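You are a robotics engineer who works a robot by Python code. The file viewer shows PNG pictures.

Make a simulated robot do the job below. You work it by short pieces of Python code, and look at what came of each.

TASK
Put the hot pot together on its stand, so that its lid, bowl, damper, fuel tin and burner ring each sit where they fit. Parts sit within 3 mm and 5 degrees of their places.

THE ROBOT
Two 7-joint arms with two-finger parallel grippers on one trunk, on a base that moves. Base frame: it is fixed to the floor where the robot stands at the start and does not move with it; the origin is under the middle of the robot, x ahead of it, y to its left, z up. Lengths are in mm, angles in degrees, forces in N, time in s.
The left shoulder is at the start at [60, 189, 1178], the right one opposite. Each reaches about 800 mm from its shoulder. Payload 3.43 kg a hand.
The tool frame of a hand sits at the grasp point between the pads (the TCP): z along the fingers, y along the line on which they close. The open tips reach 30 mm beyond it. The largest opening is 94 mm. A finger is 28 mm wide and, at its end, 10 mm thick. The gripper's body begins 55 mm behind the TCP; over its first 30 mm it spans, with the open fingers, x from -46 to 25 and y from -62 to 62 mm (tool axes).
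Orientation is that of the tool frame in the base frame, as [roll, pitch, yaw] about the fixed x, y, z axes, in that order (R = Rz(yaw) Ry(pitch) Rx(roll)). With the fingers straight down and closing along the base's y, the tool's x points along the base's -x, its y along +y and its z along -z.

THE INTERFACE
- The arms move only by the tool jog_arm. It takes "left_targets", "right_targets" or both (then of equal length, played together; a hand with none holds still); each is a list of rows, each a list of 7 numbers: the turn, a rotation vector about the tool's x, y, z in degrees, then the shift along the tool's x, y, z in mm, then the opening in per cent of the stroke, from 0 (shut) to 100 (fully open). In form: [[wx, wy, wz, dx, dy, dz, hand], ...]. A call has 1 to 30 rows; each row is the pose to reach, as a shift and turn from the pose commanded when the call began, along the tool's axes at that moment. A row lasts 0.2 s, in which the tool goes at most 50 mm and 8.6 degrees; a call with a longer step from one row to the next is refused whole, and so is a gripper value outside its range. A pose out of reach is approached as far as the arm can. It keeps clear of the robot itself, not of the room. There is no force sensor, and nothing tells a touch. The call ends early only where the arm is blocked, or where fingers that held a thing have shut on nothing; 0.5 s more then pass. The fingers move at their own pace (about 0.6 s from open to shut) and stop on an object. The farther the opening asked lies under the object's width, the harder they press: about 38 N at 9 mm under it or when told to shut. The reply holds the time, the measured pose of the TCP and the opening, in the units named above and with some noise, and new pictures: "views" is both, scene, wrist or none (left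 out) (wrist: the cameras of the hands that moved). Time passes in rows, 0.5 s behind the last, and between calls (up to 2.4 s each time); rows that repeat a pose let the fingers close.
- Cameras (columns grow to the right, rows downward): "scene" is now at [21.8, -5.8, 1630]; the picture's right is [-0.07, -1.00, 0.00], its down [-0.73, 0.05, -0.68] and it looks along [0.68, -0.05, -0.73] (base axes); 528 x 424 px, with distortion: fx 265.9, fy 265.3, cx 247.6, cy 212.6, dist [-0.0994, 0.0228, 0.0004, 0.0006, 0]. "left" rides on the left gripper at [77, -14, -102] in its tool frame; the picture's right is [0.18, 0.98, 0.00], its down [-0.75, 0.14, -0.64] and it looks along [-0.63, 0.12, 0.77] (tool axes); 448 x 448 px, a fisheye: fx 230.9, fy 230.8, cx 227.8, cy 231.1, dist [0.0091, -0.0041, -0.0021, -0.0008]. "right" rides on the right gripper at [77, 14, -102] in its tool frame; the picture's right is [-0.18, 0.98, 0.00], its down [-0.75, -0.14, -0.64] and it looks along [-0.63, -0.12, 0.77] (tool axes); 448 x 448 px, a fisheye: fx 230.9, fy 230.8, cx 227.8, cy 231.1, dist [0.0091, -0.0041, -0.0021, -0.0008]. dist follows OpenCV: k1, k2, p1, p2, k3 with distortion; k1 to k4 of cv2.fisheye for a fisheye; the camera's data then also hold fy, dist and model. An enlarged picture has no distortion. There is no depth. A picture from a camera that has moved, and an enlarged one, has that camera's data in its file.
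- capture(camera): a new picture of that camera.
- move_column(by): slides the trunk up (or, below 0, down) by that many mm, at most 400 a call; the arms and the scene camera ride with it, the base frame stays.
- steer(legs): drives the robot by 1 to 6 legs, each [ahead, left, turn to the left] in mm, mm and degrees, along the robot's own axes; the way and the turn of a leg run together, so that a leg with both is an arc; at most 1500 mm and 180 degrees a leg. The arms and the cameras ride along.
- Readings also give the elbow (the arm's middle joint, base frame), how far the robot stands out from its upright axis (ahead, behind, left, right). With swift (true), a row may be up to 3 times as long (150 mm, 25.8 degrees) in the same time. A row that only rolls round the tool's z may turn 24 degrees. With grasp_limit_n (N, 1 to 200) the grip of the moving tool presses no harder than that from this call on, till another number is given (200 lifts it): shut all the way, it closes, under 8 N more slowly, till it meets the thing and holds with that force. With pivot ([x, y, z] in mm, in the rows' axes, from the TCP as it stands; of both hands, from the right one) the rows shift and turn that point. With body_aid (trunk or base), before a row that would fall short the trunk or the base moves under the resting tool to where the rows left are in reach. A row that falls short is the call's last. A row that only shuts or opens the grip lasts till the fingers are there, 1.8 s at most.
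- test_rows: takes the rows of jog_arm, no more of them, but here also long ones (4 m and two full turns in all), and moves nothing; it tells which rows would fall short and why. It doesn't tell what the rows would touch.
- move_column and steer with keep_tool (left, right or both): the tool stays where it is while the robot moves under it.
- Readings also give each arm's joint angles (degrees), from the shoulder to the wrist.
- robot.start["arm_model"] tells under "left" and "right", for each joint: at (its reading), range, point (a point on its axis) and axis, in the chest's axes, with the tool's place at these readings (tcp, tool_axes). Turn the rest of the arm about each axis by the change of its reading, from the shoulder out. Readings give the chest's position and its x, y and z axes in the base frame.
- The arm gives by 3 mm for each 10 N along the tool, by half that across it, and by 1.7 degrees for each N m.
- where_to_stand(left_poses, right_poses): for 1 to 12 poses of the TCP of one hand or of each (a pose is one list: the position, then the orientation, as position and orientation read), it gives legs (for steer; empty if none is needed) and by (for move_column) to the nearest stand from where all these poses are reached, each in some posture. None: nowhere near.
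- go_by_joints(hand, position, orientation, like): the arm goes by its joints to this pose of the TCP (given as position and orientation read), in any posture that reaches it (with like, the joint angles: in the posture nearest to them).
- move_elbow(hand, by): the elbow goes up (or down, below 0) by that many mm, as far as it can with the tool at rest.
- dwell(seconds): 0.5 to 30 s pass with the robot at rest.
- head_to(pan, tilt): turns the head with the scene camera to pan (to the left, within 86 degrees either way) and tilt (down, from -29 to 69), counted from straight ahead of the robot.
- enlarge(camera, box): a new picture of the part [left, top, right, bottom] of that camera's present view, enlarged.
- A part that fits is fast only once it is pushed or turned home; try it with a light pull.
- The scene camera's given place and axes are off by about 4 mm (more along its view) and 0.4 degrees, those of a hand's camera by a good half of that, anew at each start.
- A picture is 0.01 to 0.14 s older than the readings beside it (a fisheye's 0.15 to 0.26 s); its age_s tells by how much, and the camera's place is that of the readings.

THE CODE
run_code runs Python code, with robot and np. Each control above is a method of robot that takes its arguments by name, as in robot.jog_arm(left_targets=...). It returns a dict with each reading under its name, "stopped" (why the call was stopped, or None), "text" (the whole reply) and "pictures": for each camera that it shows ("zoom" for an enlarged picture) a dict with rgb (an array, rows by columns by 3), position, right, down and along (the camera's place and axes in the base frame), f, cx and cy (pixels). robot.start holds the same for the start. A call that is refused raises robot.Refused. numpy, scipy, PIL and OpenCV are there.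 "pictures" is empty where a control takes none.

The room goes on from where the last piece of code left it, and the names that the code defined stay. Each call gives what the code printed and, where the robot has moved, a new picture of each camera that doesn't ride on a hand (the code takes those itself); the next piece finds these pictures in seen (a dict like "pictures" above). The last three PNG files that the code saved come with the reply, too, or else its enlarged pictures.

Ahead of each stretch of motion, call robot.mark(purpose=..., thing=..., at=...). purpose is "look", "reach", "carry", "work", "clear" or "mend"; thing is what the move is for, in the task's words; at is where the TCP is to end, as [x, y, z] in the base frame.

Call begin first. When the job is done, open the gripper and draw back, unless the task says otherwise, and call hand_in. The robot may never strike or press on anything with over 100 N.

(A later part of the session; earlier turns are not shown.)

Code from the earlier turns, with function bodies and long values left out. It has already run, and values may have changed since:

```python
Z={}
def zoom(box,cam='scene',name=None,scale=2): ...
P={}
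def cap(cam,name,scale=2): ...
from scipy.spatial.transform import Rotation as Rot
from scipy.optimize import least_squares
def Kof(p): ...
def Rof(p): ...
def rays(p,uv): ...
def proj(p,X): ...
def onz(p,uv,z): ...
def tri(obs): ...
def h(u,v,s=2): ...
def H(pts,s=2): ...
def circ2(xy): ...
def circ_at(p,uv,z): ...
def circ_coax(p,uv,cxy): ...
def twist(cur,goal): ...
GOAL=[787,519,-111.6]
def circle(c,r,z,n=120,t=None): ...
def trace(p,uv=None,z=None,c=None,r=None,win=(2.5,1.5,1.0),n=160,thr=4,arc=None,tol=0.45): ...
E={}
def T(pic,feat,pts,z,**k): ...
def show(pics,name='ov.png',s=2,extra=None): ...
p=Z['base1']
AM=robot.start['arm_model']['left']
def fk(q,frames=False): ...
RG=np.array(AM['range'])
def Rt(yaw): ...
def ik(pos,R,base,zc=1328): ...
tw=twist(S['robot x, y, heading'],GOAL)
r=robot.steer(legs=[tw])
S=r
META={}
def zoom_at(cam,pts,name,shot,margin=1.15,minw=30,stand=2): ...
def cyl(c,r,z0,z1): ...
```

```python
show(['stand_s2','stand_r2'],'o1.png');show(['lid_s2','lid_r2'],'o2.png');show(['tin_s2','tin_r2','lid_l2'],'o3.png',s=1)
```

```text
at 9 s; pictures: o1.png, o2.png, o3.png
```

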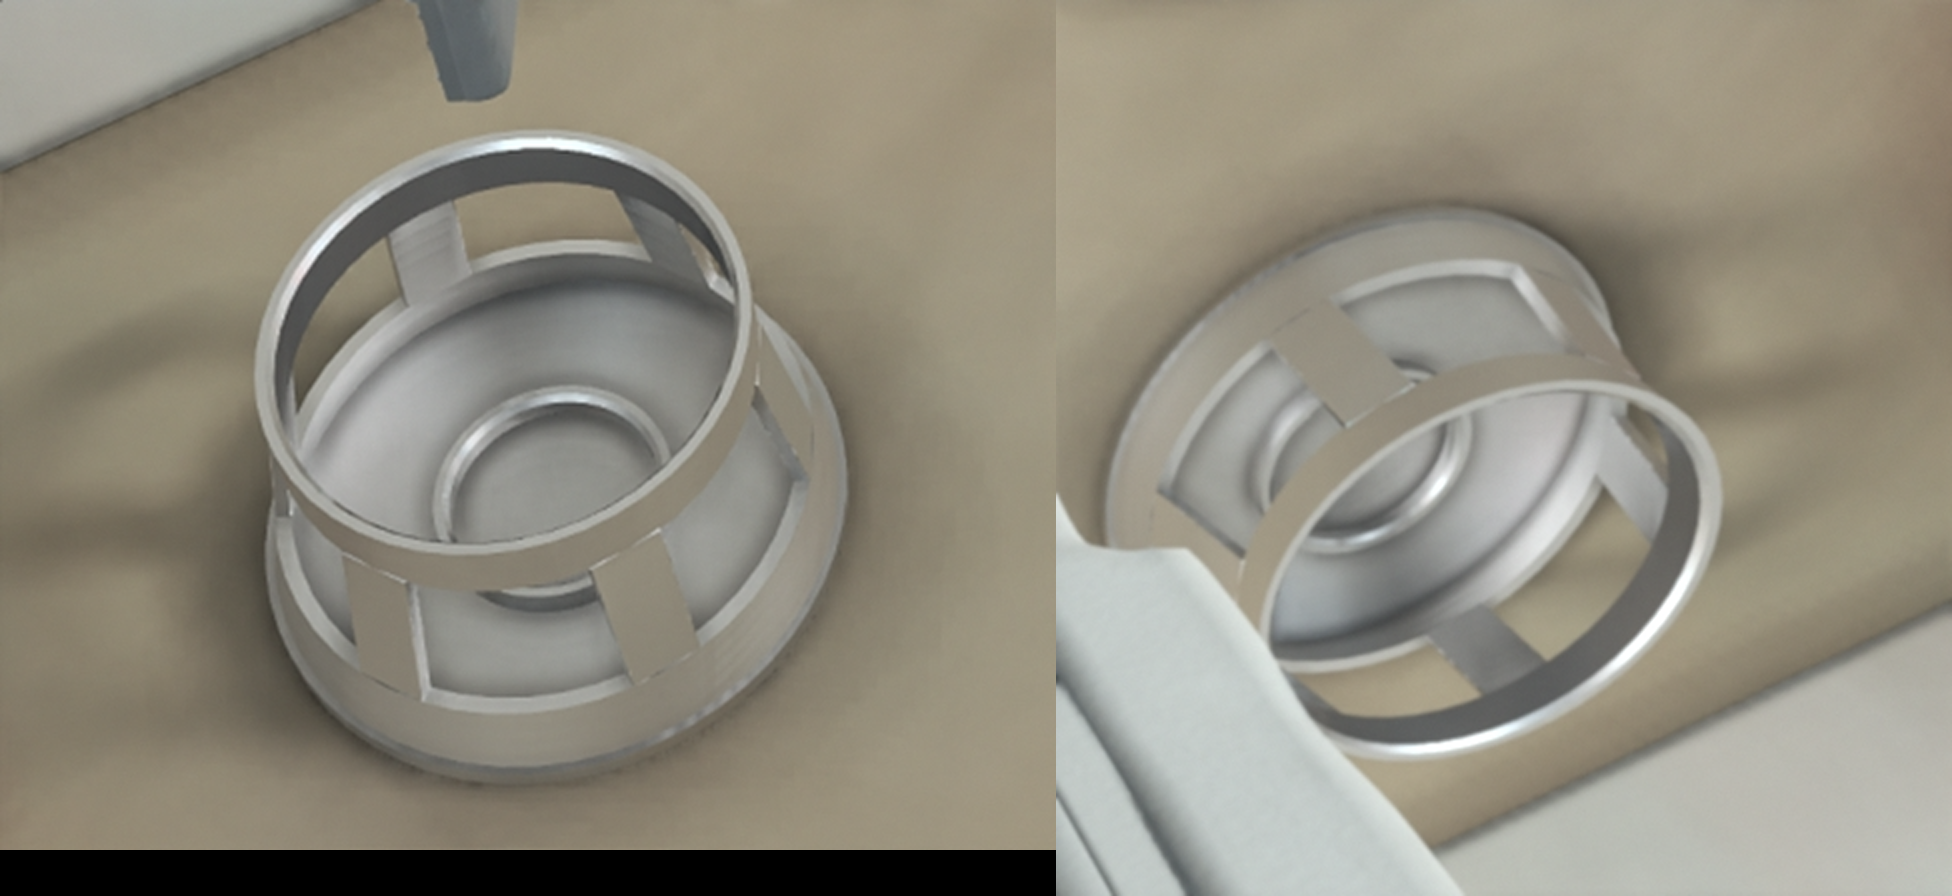

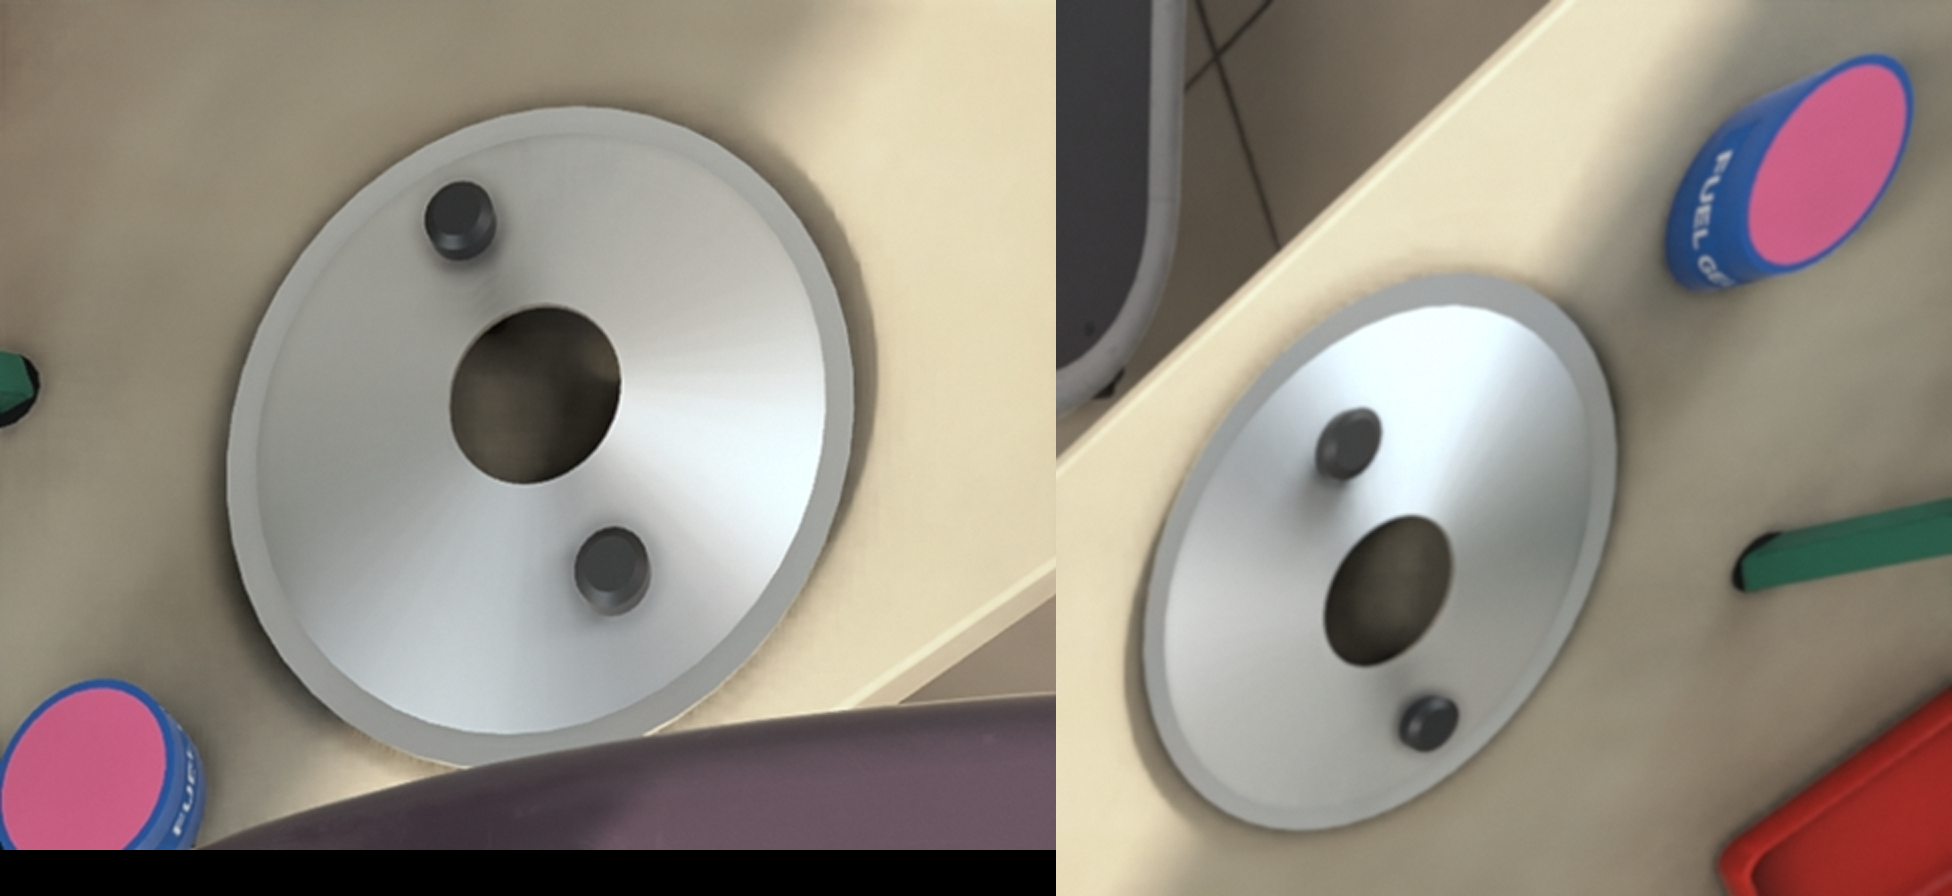

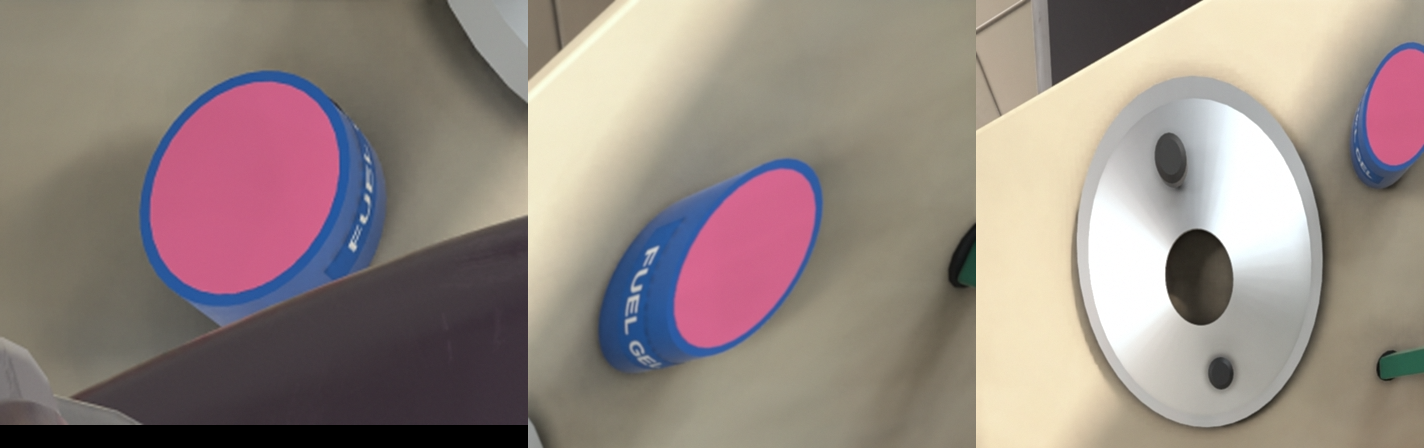

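```python
def sh(pts,dx,s=1): return [((u-dx)*s+(s-1)/2,v*s+(s-1)/2) for u,v in pts]
T('stand_l2','stand_top',[(141,545),(690,555),(415,291),(420,801)],923)
T('stand_s2','stand_top',[(254,380),(752,305),(540,129),(465,555)],923)
T('stand_r2','stand_top',sh([(1722,485),(1580,380),(1410,759),(1263,620),(1380,455)],1056),923)
T('tin_l2','tin_top',[(262,520),(539,405),(436,240),(365,689)],882)
T('tin_s2','tin_top',sh([(150,212),(339,162),(265,81),(220,294)],0,2),882)
T('tin_r2','tin_top',sh([(674,308),(815,205),(783,168),(707,348)],528,2),882)
T('lid_s2','lid_rim',[(227,480),(853,395),(580,106),(400,755),(760,645)],846)
T('lid_r2','lid_rim',sh([(1144,650),(1617,450),(1460,273),(1300,829)],1056),846)
T('lid_l2','lid_rim',sh([(1077,240),(1323,265),(1193,76),(1207,427)],976,2),846)
T('lid_l2','lid_hole',sh([(1165,275),(1233,279),(1198,229),(1201,325)],976,2),865)
T('bowl_l2','chim_top',[(527,672),(664,582),(642,560),(550,695),(575,595)],1010)
T('bowl_l2','bowl_rim',[(675,450),(595,362),(234,755),(320,835),(400,455),(500,738)],920)
T('bowl_l2','damper_rim',[(183,245),(327,120),(295,65),(217,301)],850)
for k in [('stand0','stand_base'),('stand1s','stand_base'),('lid1s','lid_hole'),('lid0','lid_hole'),('bowl0','damper_rim')]: E.pop(k,None)
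OBJ={'chim_top':'bowl'}
def objof(f): return OBJ.get(f,f.split('_')[0])
def corr(p,cam,stand,shot,V):
    q=dict(p); R=Rof(p); m=V['m_'+cam]; pos=np.array(p['position'],float)+R@m[:3]; R=R@Rot.from_rotvec(np.radians(m[3:6])).as_matrix()
    n=V.get('n_'+str(shot))
    if n is not None: pos=pos+n[:3]; R=Rot.from_rotvec(np.radians(n[3:])).as_matrix()@R
    b=V.get('b_%s'%stand)
    if b is not None:
        Rz=Rot.from_euler('z',b[2],degrees=True).as_matrix(); o=np.array(BASES[stand]+[0.]); pos=Rz@(pos-o)+o+[b[0],b[1],0]; R=Rz@R
    q['position']=pos; q['right'],q['down'],q['along']=R.T; q['f']=p['f']*(1+m[6]/100)
    if 'fy' in q: q['fy']=p['fy']*(1+m[6]/100)
    return q
BASES={0:[0.,0.],1:[504.,550.],2:[783.,521.]}
def cres(q,e,c,r,z):
    R=np.array([q['right'],q['down'],q['along']]).T; o=q['position']
    def xy(e):
        d=np.c_[(e[:,0]-q['cx'])/q['f'],(e[:,1]-q['cy'])/q['f'],np.ones(len(e))]@R.T
        return np.linalg.norm((o+d*((z-o[2])/d[:,2])[:,None])[:,:2]-c,axis=1)-r
    d0=xy(e); g=np.hypot(xy(e+[.1,0])-d0,xy(e+[0,.1])-d0)/.1
    return d0/g
def BA(sn=(0.3,0.04),sb=(3,0.2),sf=0.2,verbose=True,PRI=None):
    V={};SIG={}
    for (pic,f),o in E.items():
        cam,stand,shot=META[pic]
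        V.setdefault('m_'+cam,np.zeros(7)); SIG['m_'+cam]=np.array([3,3,5,.3,.3,.3,sf]) if cam=='scene' else np.array([1.8,1.8,3,.18,.18,.18,sf])
        V.setdefault('n_'+shot,np.zeros(6)); SIG['n_'+shot]=np.array([sn[0]]*3+[sn[1]]*3)
        if stand!=2: V.setdefault('b_%s'%stand,np.zeros(3)); SIG['b_%s'%stand]=np.array([sb[0],sb[0],sb[1]])
        V['c_'+objof(f)]=np.array(o['c'],float); V['f_'+f]=np.array([o['r'],o['z']],float)
    keys=list(V); idx=np.cumsum([0]+[len(V[k]) for k in keys])
    un=lambda x:{k:x[idx[i]:idx[i+1]] for i,k in enumerate(keys)}
    def fun(x,det=False):
        V=un(x); out=[]; cams={}; D={}
        for (pic,f),o in E.items():
            if pic not in cams: cams[pic]=corr(Z[pic],*META[pic],V)
            e=o['e'][::3]; rr=cres(cams[pic],e,V['c_'+objof(f)],*V['f_'+f]); D[(pic,f)]=rr
            dist=np.linalg.norm(np.r_[o['c'],o['z']]-Z[pic]['position']); sg=np.hypot(0.25,0.12*Z[pic]['f']/dist)
            out.append(rr/sg*np.sqrt(12/len(e)))
        if det: return D
        for k,s_ in SIG.items(): out.append(V[k]/s_)
        if PRI: out.append(np.array(PRI(V)))
        return np.concatenate(out)
    sol=least_squares(fun,np.concatenate([V[k] for k in keys]),method='lm')
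    V=un(sol.x); SD=un(np.sqrt(np.diag(np.linalg.pinv(sol.jac.T@sol.jac))))
    if verbose:
        print('cost',2*sol.cost)
        for k in sorted(keys): print(k,np.round(V[k],2).tolist(),'+-',np.round(SD[k],2).tolist() if k[0] in 'cfm' else '')
        print({k:round(float(np.sqrt((v**2).mean())),2) for k,v in fun(sol.x,True).items() if np.sqrt((v**2).mean())>0.35})
    return V
V=BA()
```

```text
stand_l2 stand_top [732.9 -78.4] 60.19 156
stand_s2 stand_top [744.2 -76.6] 58.85 160
stand_r2 stand_top [734.6 -80.2] 59.49 124
tin_l2 tin_top [928.8 229.6] 23.19 160
tin_s2 tin_top [936.1 226.6] 22.83 158
tin_r2 tin_top [929.3 225.1] 23.1 160
lid_s2 lid_rim [786.5 176.4] 100.34 128
lid_r2 lid_rim [778.  175.9] 101.28 133
lid_l2 lid_rim [776.3 179.4] 101.92 160
lid_l2 lid_hole [776.3 179.6] 27.53 160
bowl_l2 chim_top [1193.2   76.5] 23.14 143
bowl_l2 bowl_rim [1201.8   75.1] 100.31 124
bowl_l2 damper_rim [1079.6  272.1] 30.61 128
cost 126.6616288667899
b_0 [-0.91, 3.29, 0.04] +- 
b_1 [-1.64, 0.8, 0.03] +- 
c_bowl [1199.8, 75.86] +- [2.44, 1.62]
c_damper [1070.26, 268.1] +- [1.96, 1.47]
c_lid [776.91, 178.9] +- [1.18, 1.2]
c_ring [1410.96, 219.86] +- [3.72, 1.89]
c_stand [734.91, -69.78] +- [1.21, 1.49]
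c_tin [924.98, 227.51] +- [1.49, 1.3]
f_bowl_rim [99.86, 919.8] +- [0.4, 2.5]
f_chim_top [23.56, 1001.79] +- [0.1, 2.26]
f_damper_rim [29.51, 865.31] +- [0.12, 2.62]
f_lid_hole [26.65, 878.65] +- [0.11, 2.54]
f_lid_rim [98.85, 859.86] +- [0.37, 2.56]
f_ring_flange [29.33, 863.49] +- [0.14, 2.97]
f_ring_top [18.01, 876.54] +- [0.09, 2.92]
f_stand_base [71.84, 856.84] +- [0.28, 2.59]
f_stand_top [57.91, 936.73] +- [0.22, 2.35]
f_tin_top [22.55, 893.91] +- [0.08, 2.47]
m_left [-0.22, -0.8, 0.95, 0.09, -0.08, 0.02, 0.08] +- [1.2, 1.16, 1.69, 0.04, 0.08, 0.09, 0.09]
m_right [3.18, -1.04, -2.03, -0.11, 0.14, -0.15, 0.24] +- [1.22, 1.25, 1.8, 0.08, 0.1, 0.1, 0.13]
m_scene [2.6, -4.54, 2.31, 0.0, 0.22, -0.01, 0.05] +- [1.38, 1.32, 2.71, 0.04, 0.09, 0.09, 0.12]
n_l1 [-0.15, -0.03, 0.64, -0.04, 0.01, -0.0] +- 
n_l2 [0.14, -0.04, -0.66, 0.04, -0.03, -0.0] +- 
n_r2 [0.09, -0.02, -0.0, -0.01, 0.0, 0.01] +- 
n_s0 [-0.01, 0.03, -0.09, 0.03, 0.0, 0.0] +- 
n_s1 [0.13, 0.03, 0.02, 0.01, -0.03, 0.02] +- 
n_s2 [-0.21, 0.01, 0.1, 0.01, 0.06, -0.02] +- 
{}
at 9 s; pictures: none, as the robot has not moved
```

```python
zoom([120,195,200,260],name='fing_s'); META['fing_s']=('scene',2,'s2')
zoom([60,150,380,300],cam='left',name='fing_l'); META['fing_l']=('left',2,'l2')
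zoom([258,215,342,285],name='fing_sr'); META['fing_sr']=('scene',2,'s2')
```

```text
at 9 s; pictures: fing_s.png, fing_l.png, fing_sr.png
```

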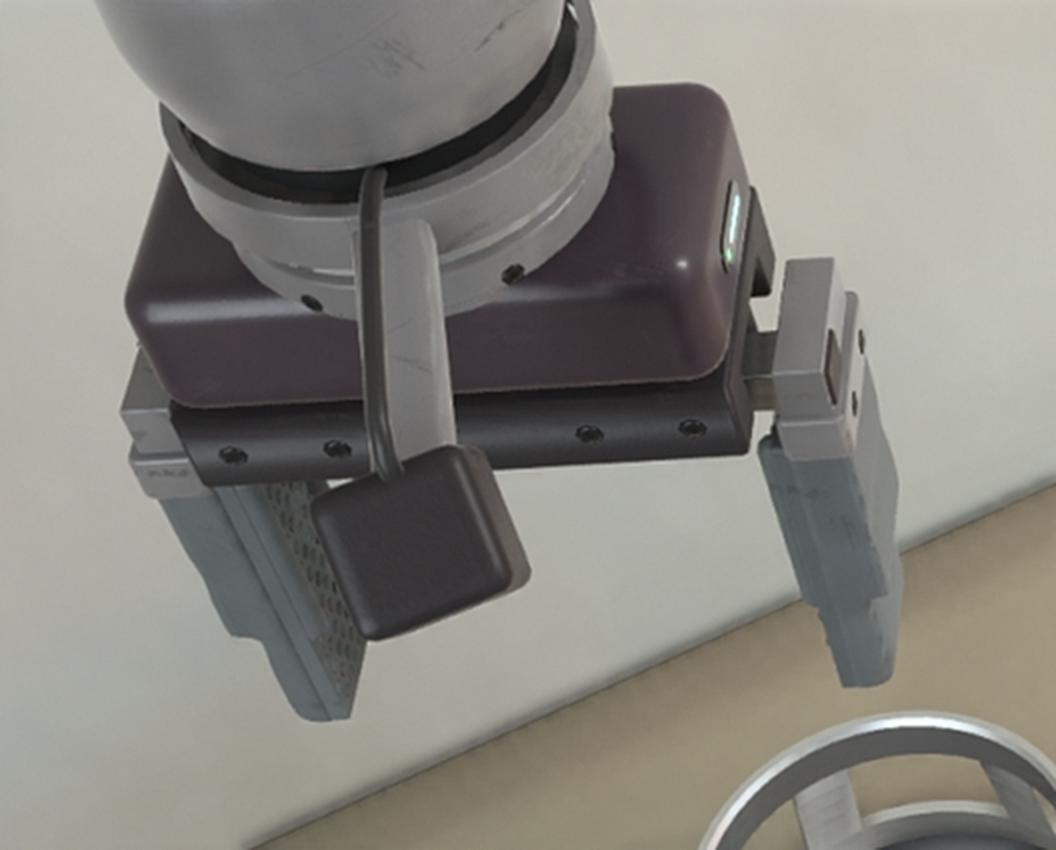

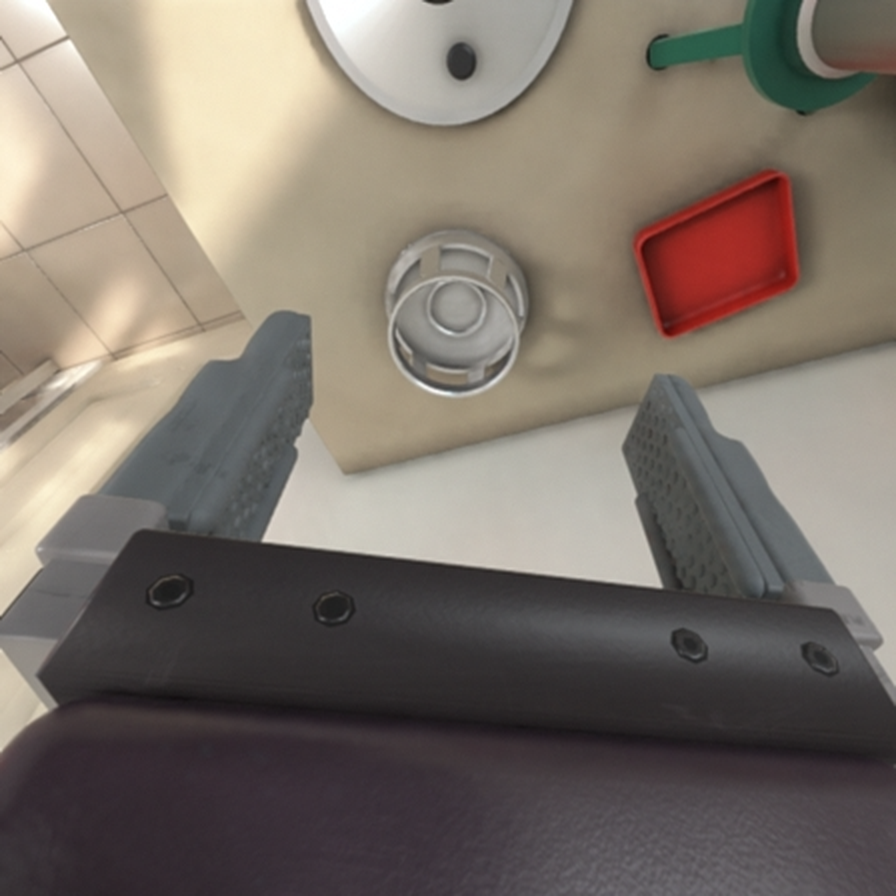

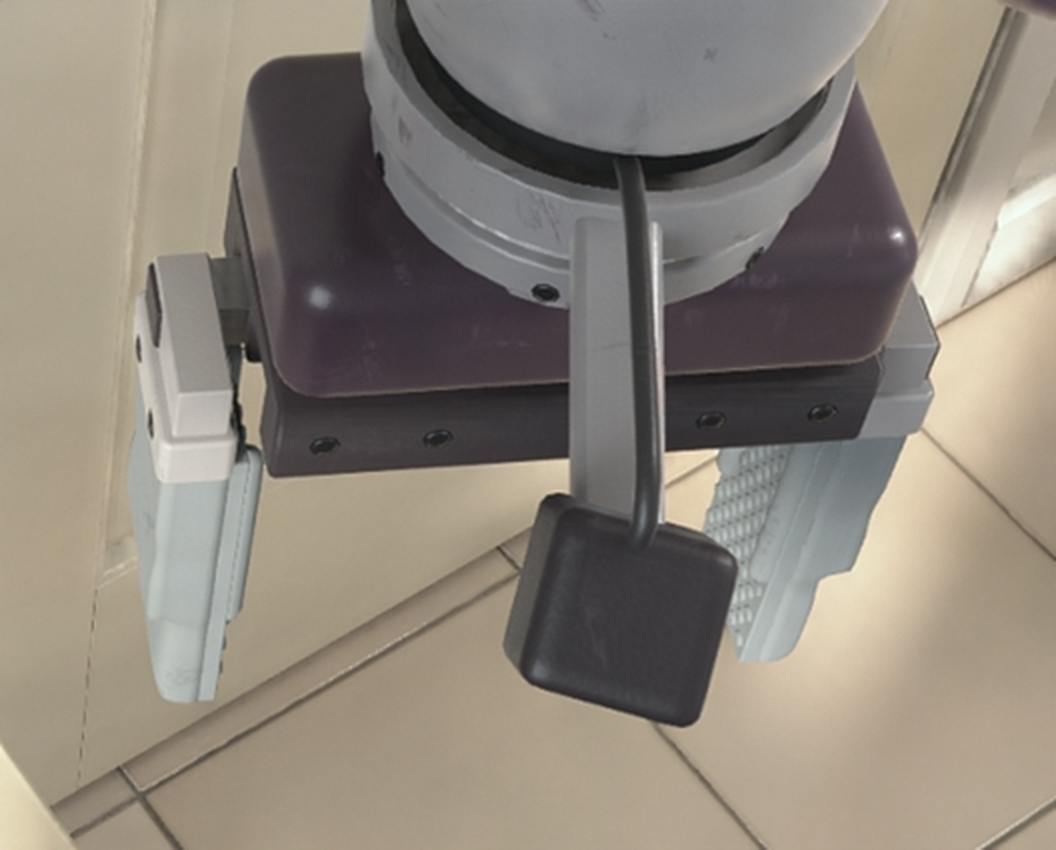

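```python
def pose_of(r,hand='left'): return np.array(r[hand+'_position'],float),Rot.from_euler('xyz',r[hand+'_orientation'],degrees=True).as_matrix()
for sn_,ln,rn in [('scene0','left0','right0'),('scene1','left1','right1')]:
    print((P[ln]['position']-P[sn_]['position'])@Rof(P[sn_]),(P[rn]['position']-P[sn_]['position'])@Rof(P[sn_]))
print((P['left2']['position']-Z['fing_s']['position'])@Rof(Z['fing_s']),(P['right2']['position']-Z['fing_s']['position'])@Rof(Z['fing_s']))
PAIRS=[(pose_of(robot.start),P['left0']),((np.array([728.3,137.5,1257.9]),Rot.from_euler('xyz',[180,-0.1,96.8],degrees=True).as_matrix()),P['left1']),(pose_of(S),P['left2'])]
for (tp,tR),p in PAIRS: print((p['position']-tp)@tR, np.round((tR.T@Rof(p)).T,4).tolist())
# ideal mount: looks at a point on the tool axis
al=np.array([-0.6300,0.1170,0.7677]); ri=np.array([0.1826,0.9832,0]); al/=np.linalg.norm(al); ri-=al*(ri@al); ri/=np.linalg.norm(ri)
RC=np.c_[ri,np.cross(al,ri),al]; TC=np.array([77,-14.3,-102.])
def intool(pic):
    q=dict(Z[pic]); q['position']=TC; q['right'],q['down'],q['along']=RC.T; return q
q=intool('fing_l')
print(onz(q,H([(311,317),(654,374),(312,400),(622,447)]),30))
zoom([135,155,175,215],cam='left',name='tipa'); zoom([280,180,325,240],cam='left',name='tipb')
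```

```text
[-187.8   44.6  530.9] [ 97.8  82.  429. ]
[-187.9   45.8  529.7] [ 98.4  81.9 430.9]
[-188.3   44.8  529.2] [ 97.8  81.8 431.4]
[  74.6  -15.3 -101.6] [[0.1834, 0.983, 0.0013], [-0.7536, 0.1415, -0.6419], [-0.6312, 0.1167, 0.7668]]
[  76.4  -15.2 -101.8] [[0.1816, 0.9834, 0.0009], [-0.7542, 0.1398, -0.6416], [-0.6311, 0.1159, 0.767]]
[  77.7  -14.3 -101.6] [[0.1838, 0.983, 0.0032], [-0.7521, 0.1427, -0.6434], [-0.6328, 0.1159, 0.7656]]
[[ 12.2 -48.5  30. ]
 [ 12.7  49.4  30. ]
 [-14.6 -48.8  30. ]
 [-14.5  49.8  30. ]]
at 9 s; pictures: tipa.png, tipb.png
```

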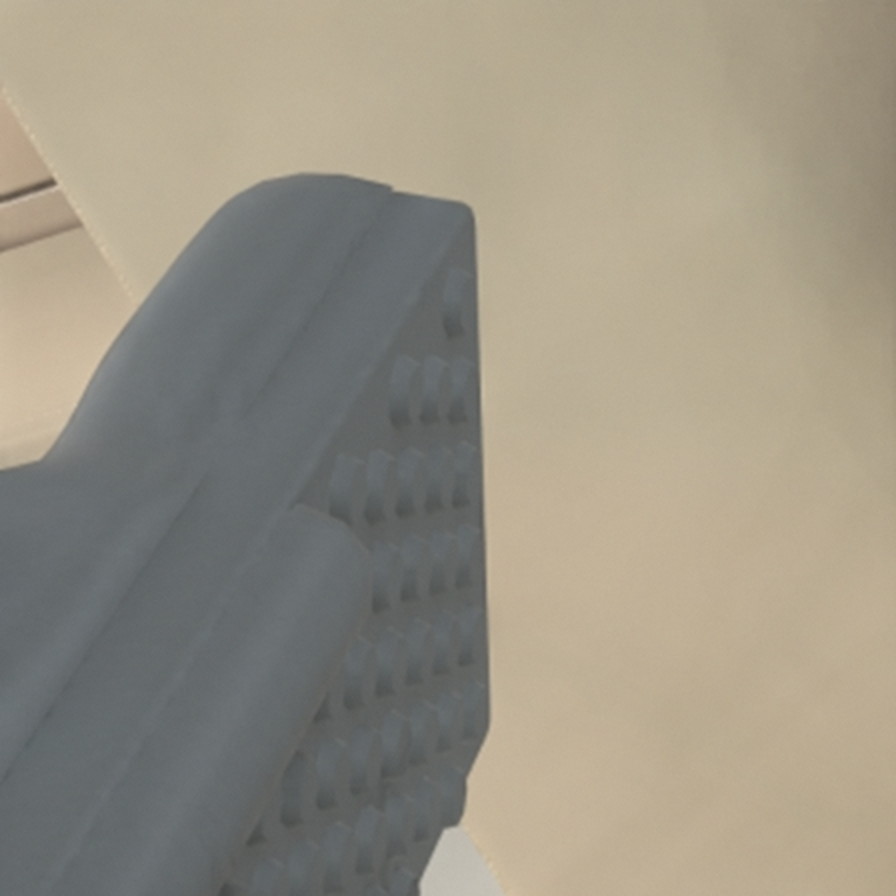

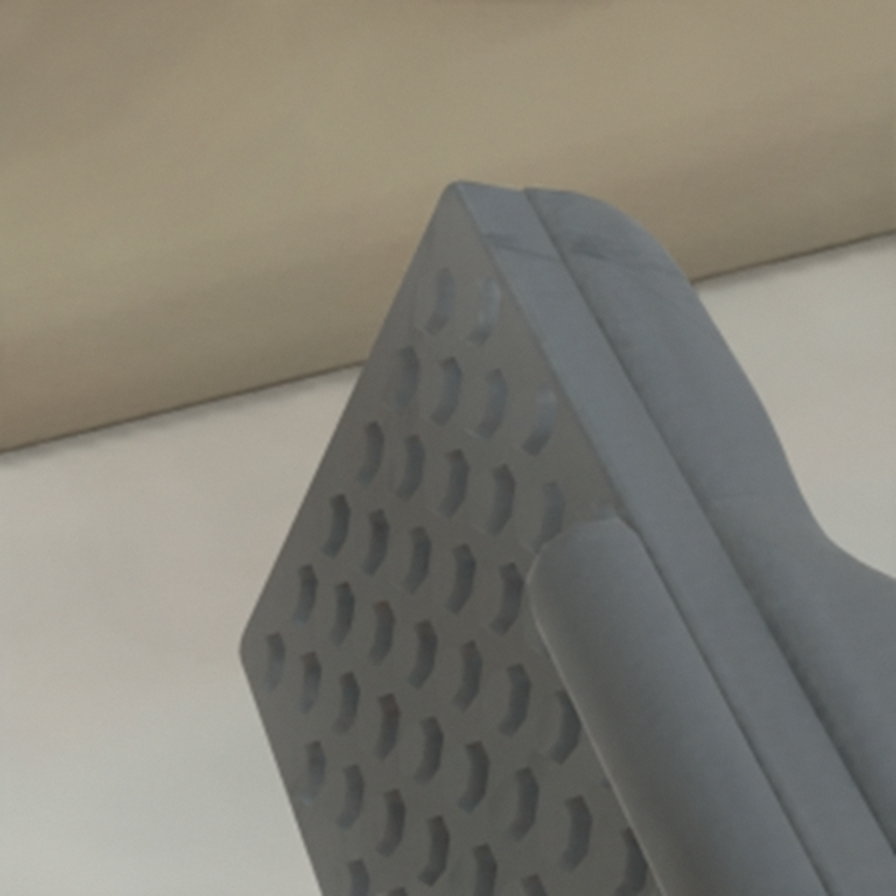

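```python
from scipy.spatial.transform import Slerp
from scipy.interpolate import PchipInterpolator
al=np.array([-0.6315,0.1163,0.7666]); ri=np.array([0.1829,0.9831,0.0015]); al/=np.linalg.norm(al); ri-=al*(ri@al); ri/=np.linalg.norm(ri)
RC=np.c_[ri,np.cross(al,ri),al]; TC=np.array([76.8,-14.3,-101.8])
def tcp_of(p):
    R=Rof(p)@RC.T; return np.array(p['position'])-R@TC,R
def now():
    return tcp_of(robot.capture(camera='left')['pictures']['left'])
def eul(R): return np.round(Rot.from_matrix(R).as_euler('xyz',degrees=True),2).tolist()
GRIP=[100.]
def plan(wps,v=40,w=7,start=None,nmin=2):
    p0,R0=start if start is not None else now()
    Ps=[p0];Rs=[R0];Gs=[GRIP[0]]
    for p,R,g in wps:
        Ps.append(np.array(p,float)); Rs.append(Rs[-1] if R is None else (Rt(R) if np.isscalar(R) else R)); Gs.append(Gs[-1] if g is None else g)
    Ps=np.array(Ps); rot=Rot.from_matrix(np.array(Rs))
    d=[max(np.linalg.norm(Ps[i+1]-Ps[i])/v,np.degrees((rot[i].inv()*rot[i+1]).magnitude())/w,1e-3) for i in range(len(Ps)-1)]
    s=np.r_[0,np.cumsum(d)]; L=s[-1]; f=PchipInterpolator(s,Ps); sl=Slerp(s,rot)
    ss=np.linspace(0,L,600); pp=f(ss); rr=sl(ss)
    ds=np.maximum(np.linalg.norm(np.diff(pp,axis=0),axis=1)/v,np.degrees((rr[:-1].inv()*rr[1:]).magnitude())/w); A=np.r_[0,np.cumsum(ds+1e-9)]
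    n=nmin
    while True:
        k=np.arange(n); wt=np.minimum(1,np.minimum((k+1)/2.5,(n-k)/3.0))
        if wt.sum()>=A[-1]: break
        n+=1
    u=np.clip(np.interp(np.cumsum(wt)/wt.sum()*A[-1],A,ss),0,L); pts=f(u); rs=sl(u); gs=np.interp(u,s,Gs)
    rows=[[*map(float,np.degrees(Rot.from_matrix(R0.T@rs[i].as_matrix()).as_rotvec())),*map(float,R0.T@(pts[i]-p0)),float(gs[i])] for i in range(n)]
    return rows,pts
def run(rows,**k):
    global S
    S=robot.jog_arm(left_targets=rows,**k); GRIP[0]=rows[-1][6]
    p=robot.capture(camera='left')['pictures']['left']; PAIRS.append((pose_of(S),p)); t,R=tcp_of(p)
    print('rows',len(rows),'stopped',S['stopped'],'| read',S['left_position'],S['left_orientation'],'| cam',np.round(t,2).tolist(),eul(R),'| grip',S['left_grip_width'],'| q',S['left_joint angles'],'chest z',S['chest position'][2])
    ex=[l for l in S['text'].split('\n') if l.split(':')[0] not in robot.start]
    if ex: print(ex)
    return S
def go(wps,v=40,w=7,start=None,nmin=2,**k):
    rows,pts=plan(wps,v,w,start,nmin); return run(rows,**k)
rows,pts=plan([([915,222,1040],76,80),([925,227.5,960],78,78)]); print(pts)
print(robot.test_rows(left_targets=rows)['text'])
```

```text
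[[ 790.9   63.  1252.7]
 [ 807.3   85.9 1238.8]
 [ 827.1  113.3 1219. ]
 [ 845.9  139.2 1196.3]
 [ 863.6  163.  1170.7]
 [ 879.9  184.1 1141.9]
 [ 894.3  201.7 1109.9]
 [ 906.3  214.8 1075. ]
 [ 915.5  222.3 1037.6]
 [ 921.5  226.   999. ]
 [ 924.1  227.3  973. ]
 [ 925.   227.5  960. ]]
left hand would fall short: row 7, 8, 9, 10, 11, 12 (row 7: the arm would meet the robot's body; short by 6.0 mm and 0.0 degrees; another posture of the arm reaches the last pose; with body_aid the robot looks for a place from which the rows are in reach)
at 9 s; pictures: scene
```

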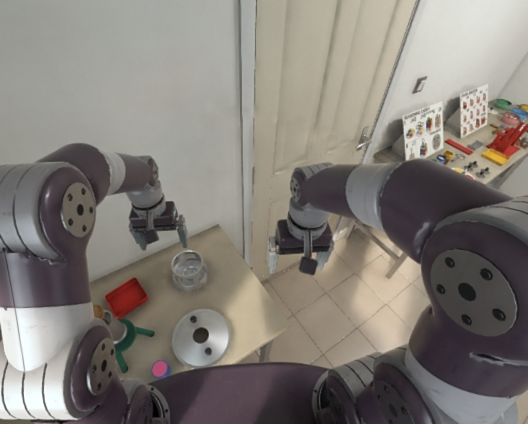

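```python
def test(wps,v=40,w=7):
    rows,pts=plan(wps,v,w)
    if len(rows)>30: rows=[rows[i] for i in np.linspace(0,len(rows)-1,30).round().astype(int)]
    print(len(rows),robot.test_rows(left_targets=rows)['text']); return pts
test([([860,165,1040],74,80),([925,227.5,960],78,78)])
test([([860,165,1040],74,80),([925,227.5,960],78,78),([925,227.5,890],78,78)])
test([([860,165,1040],74,80),([925,227.5,960],78,78),([1070,268,950],140,78),([1070,268,900],140,78)])
```

```text
12 every row is in reach
14 every row is in reach
22 every row is in reach
at 9 s; pictures: scene
```

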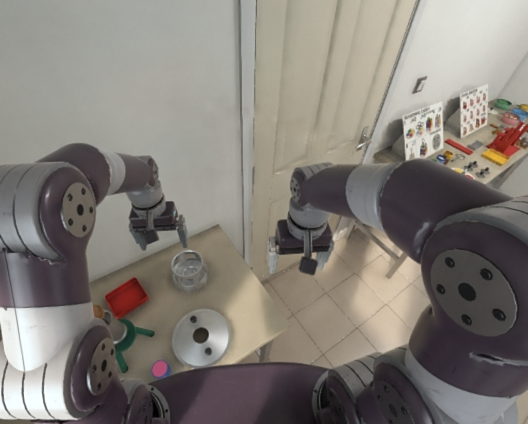

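```python
robot.mark(purpose='reach',thing='fuel tin',at=[925,227.5,895])
go([([860,165,1040],74,80),([925,227.5,955],78,78)])
cap('left','left3')
def cam_c(pic): return corr(Z[pic],*META[pic],V)
def auto(pic,feat,c=None,rz=None,win=(8,4,2,1.2),store=True,**k):
    q=cam_c(pic); c=V['c_'+objof(feat)] if c is None else c; r,z=V['f_'+feat] if rz is None else rz
    o=trace(q,None,z,np.array(c,float),r,win=win,**k)
    if store: E[(pic,feat)]=o
    print(pic,feat,np.round(o['c'],2).tolist(),'r',round(o['r'],2),'(',round(r,2),') n',o['n']); return o
zoom_at('left',cyl(V['c_tin'],27,852,895),'tin_l3','l3')
zoom_at('left',cyl(V['c_lid'],100,852,895),'lid_l3','l3')
auto('tin_l3','tin_top',win=(14,8,4,2,1.2),tol=0.8); auto('lid_l3','lid_rim')
show(['tin_l3','lid_l3'])
```

```text
rows 12 stopped None | read [925.5, 226.8, 958.1] [-179.9, 0.0, 77.8] | cam [926.79, 225.98, 957.18] [-179.83, -0.06, 77.82] | grip 73.8 | q [17.5, 33.7, 56.7, 113.5, -0.4, -23.9, -7.9] chest z 1328.0
["left joints allow a turn about the tool's z of: [160.0, -180.0]"]
tin_l3 tin_top [928.72, 224.13] r 22.68 ( 22.55 ) n 160
lid_l3 lid_rim [779.77, 175.53] r 99.55 ( 98.85 ) n 104
at 13 s; pictures: scene, tin_l3.png, lid_l3.png, ov.png
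```

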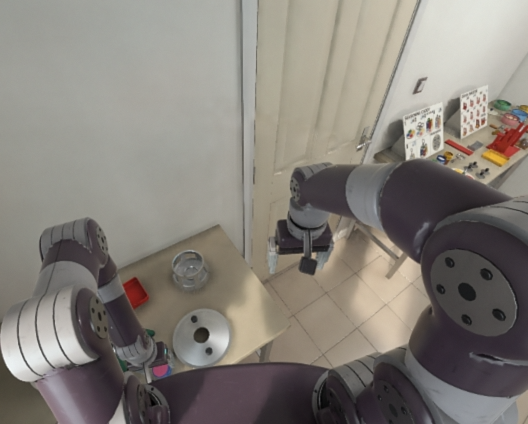

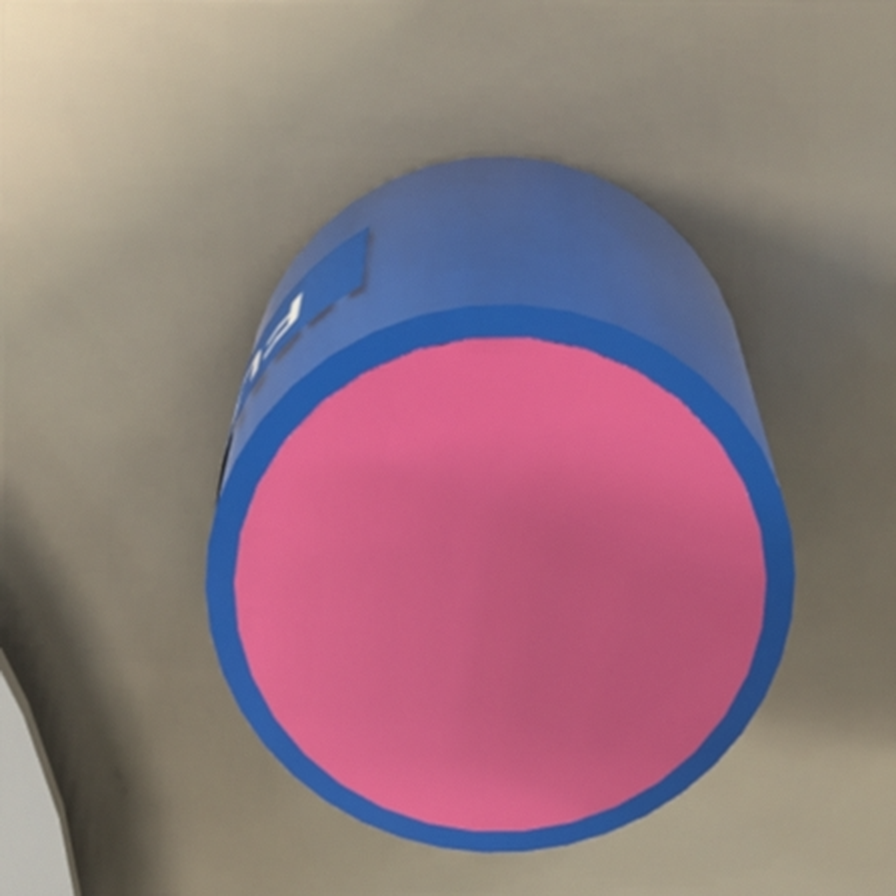

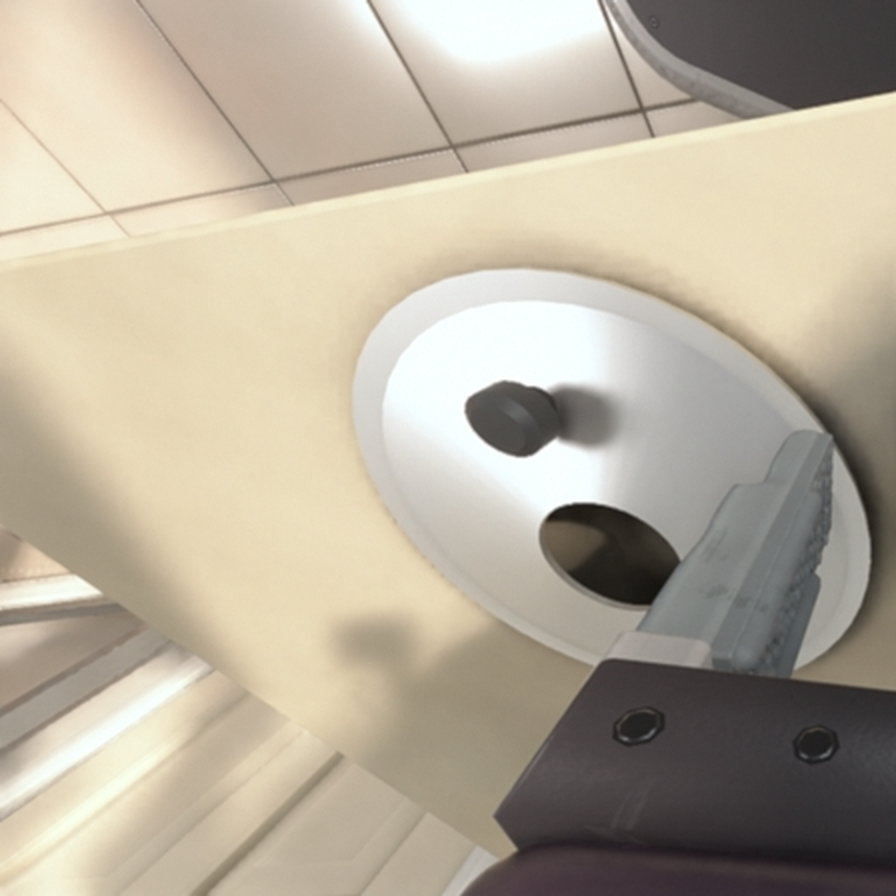

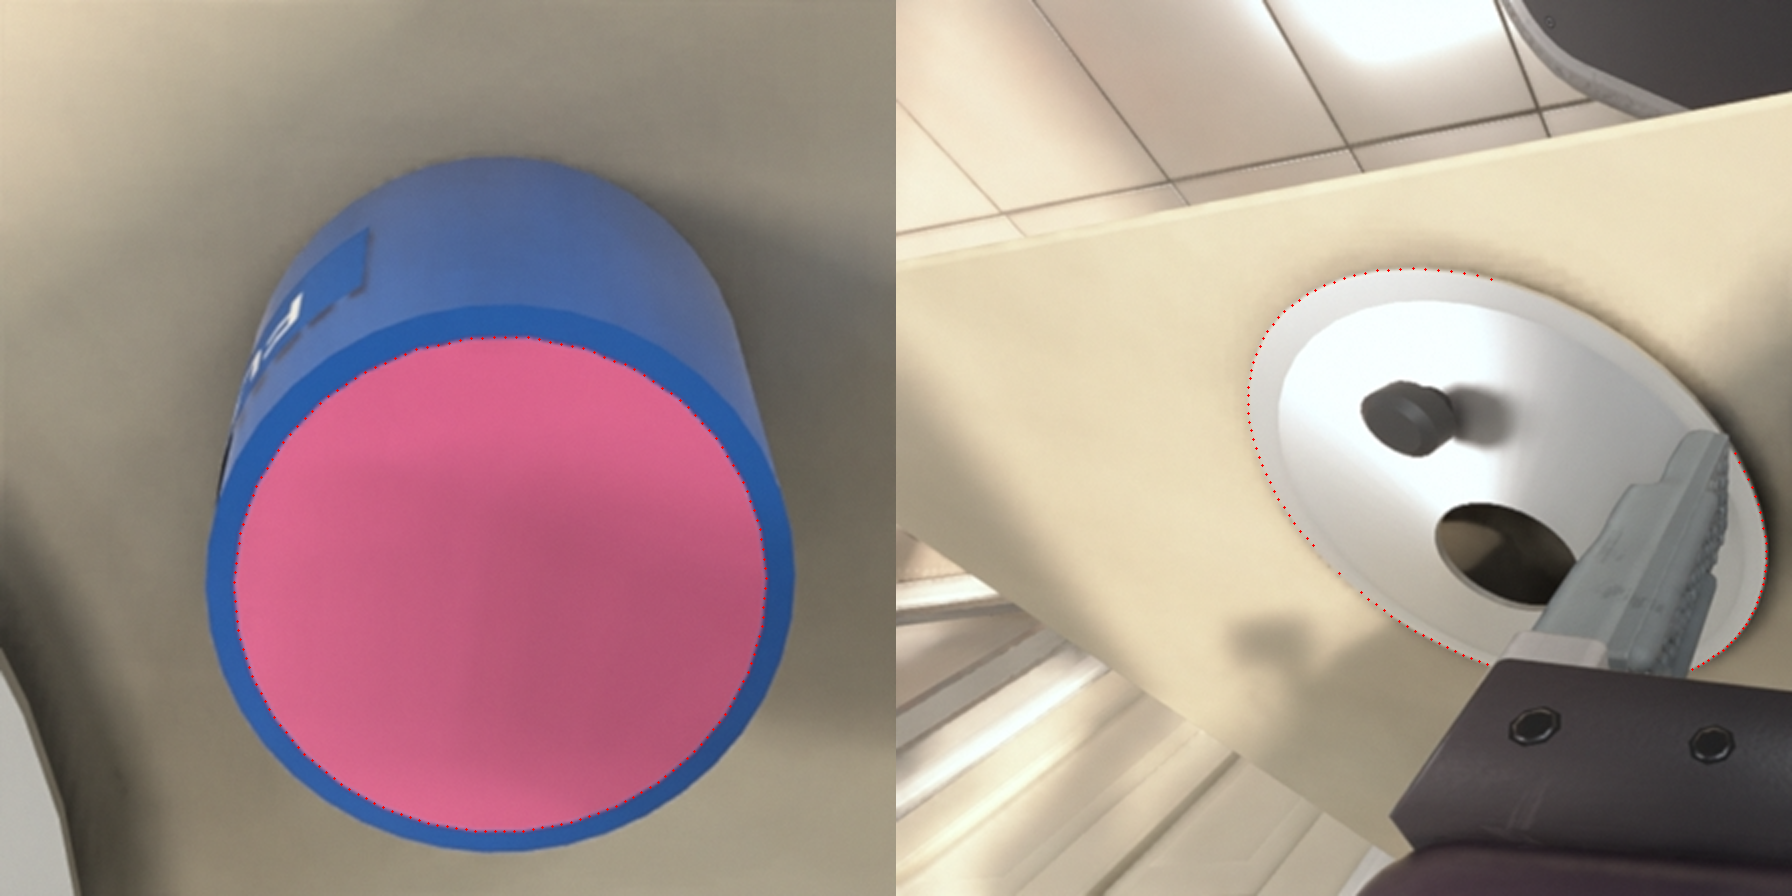

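```python
for cam,s_ in [('scene','s3'),('right','r3')]:
    zoom_at(cam,cyl([780,178],102,850,880),'lid_'+s_,s_)
    zoom_at(cam,cyl([925,228],30,850,895),'tin_'+s_,s_)
    zoom_at(cam,cyl([738,-72],75,850,935),'stand_'+s_,s_)
    print(Z['lid_'+s_]['position'],Z['lid_'+s_[0]+'2']['position'],eul(Rof(Z['lid_'+s_])),eul(Rof(Z['lid_'+s_[0]+'2'])))
    auto('lid_'+s_,'lid_rim'); auto('tin_'+s_,'tin_top',win=(20,10,4,2,1.2),tol=0.8)
show(['stand_s3','stand_r3'],'o1.png');show(['lid_s3','lid_r3'],'o2.png',s=1);show(['tin_s3','tin_r3'],'o3.png',s=1)
```

```text
[ 772.2  502.8 1779.6] [ 767.6  504.  1779.6] [-137.22, -0.03, 154.42] [-137.25, 0.13, 154.39]
lid_s3 lid_rim [778.42, 178.51] r 98.93 ( 98.85 ) n 126
tin_s3 tin_top [926.51, 227.17] r 22.48 ( 22.55 ) n 101
[ 584.3  335.4 1407.7] [ 579.6  336.  1407.1] [140.1, -0.05, -32.02] [140.22, -0.02, -32.01]
lid_r3 lid_rim [781.66, 175.94] r 98.94 ( 98.85 ) n 132
tin_r3 tin_top [929.94, 224.45] r 22.63 ( 22.55 ) n 73
at 13 s; pictures: o1.png, o2.png, o3.png
```

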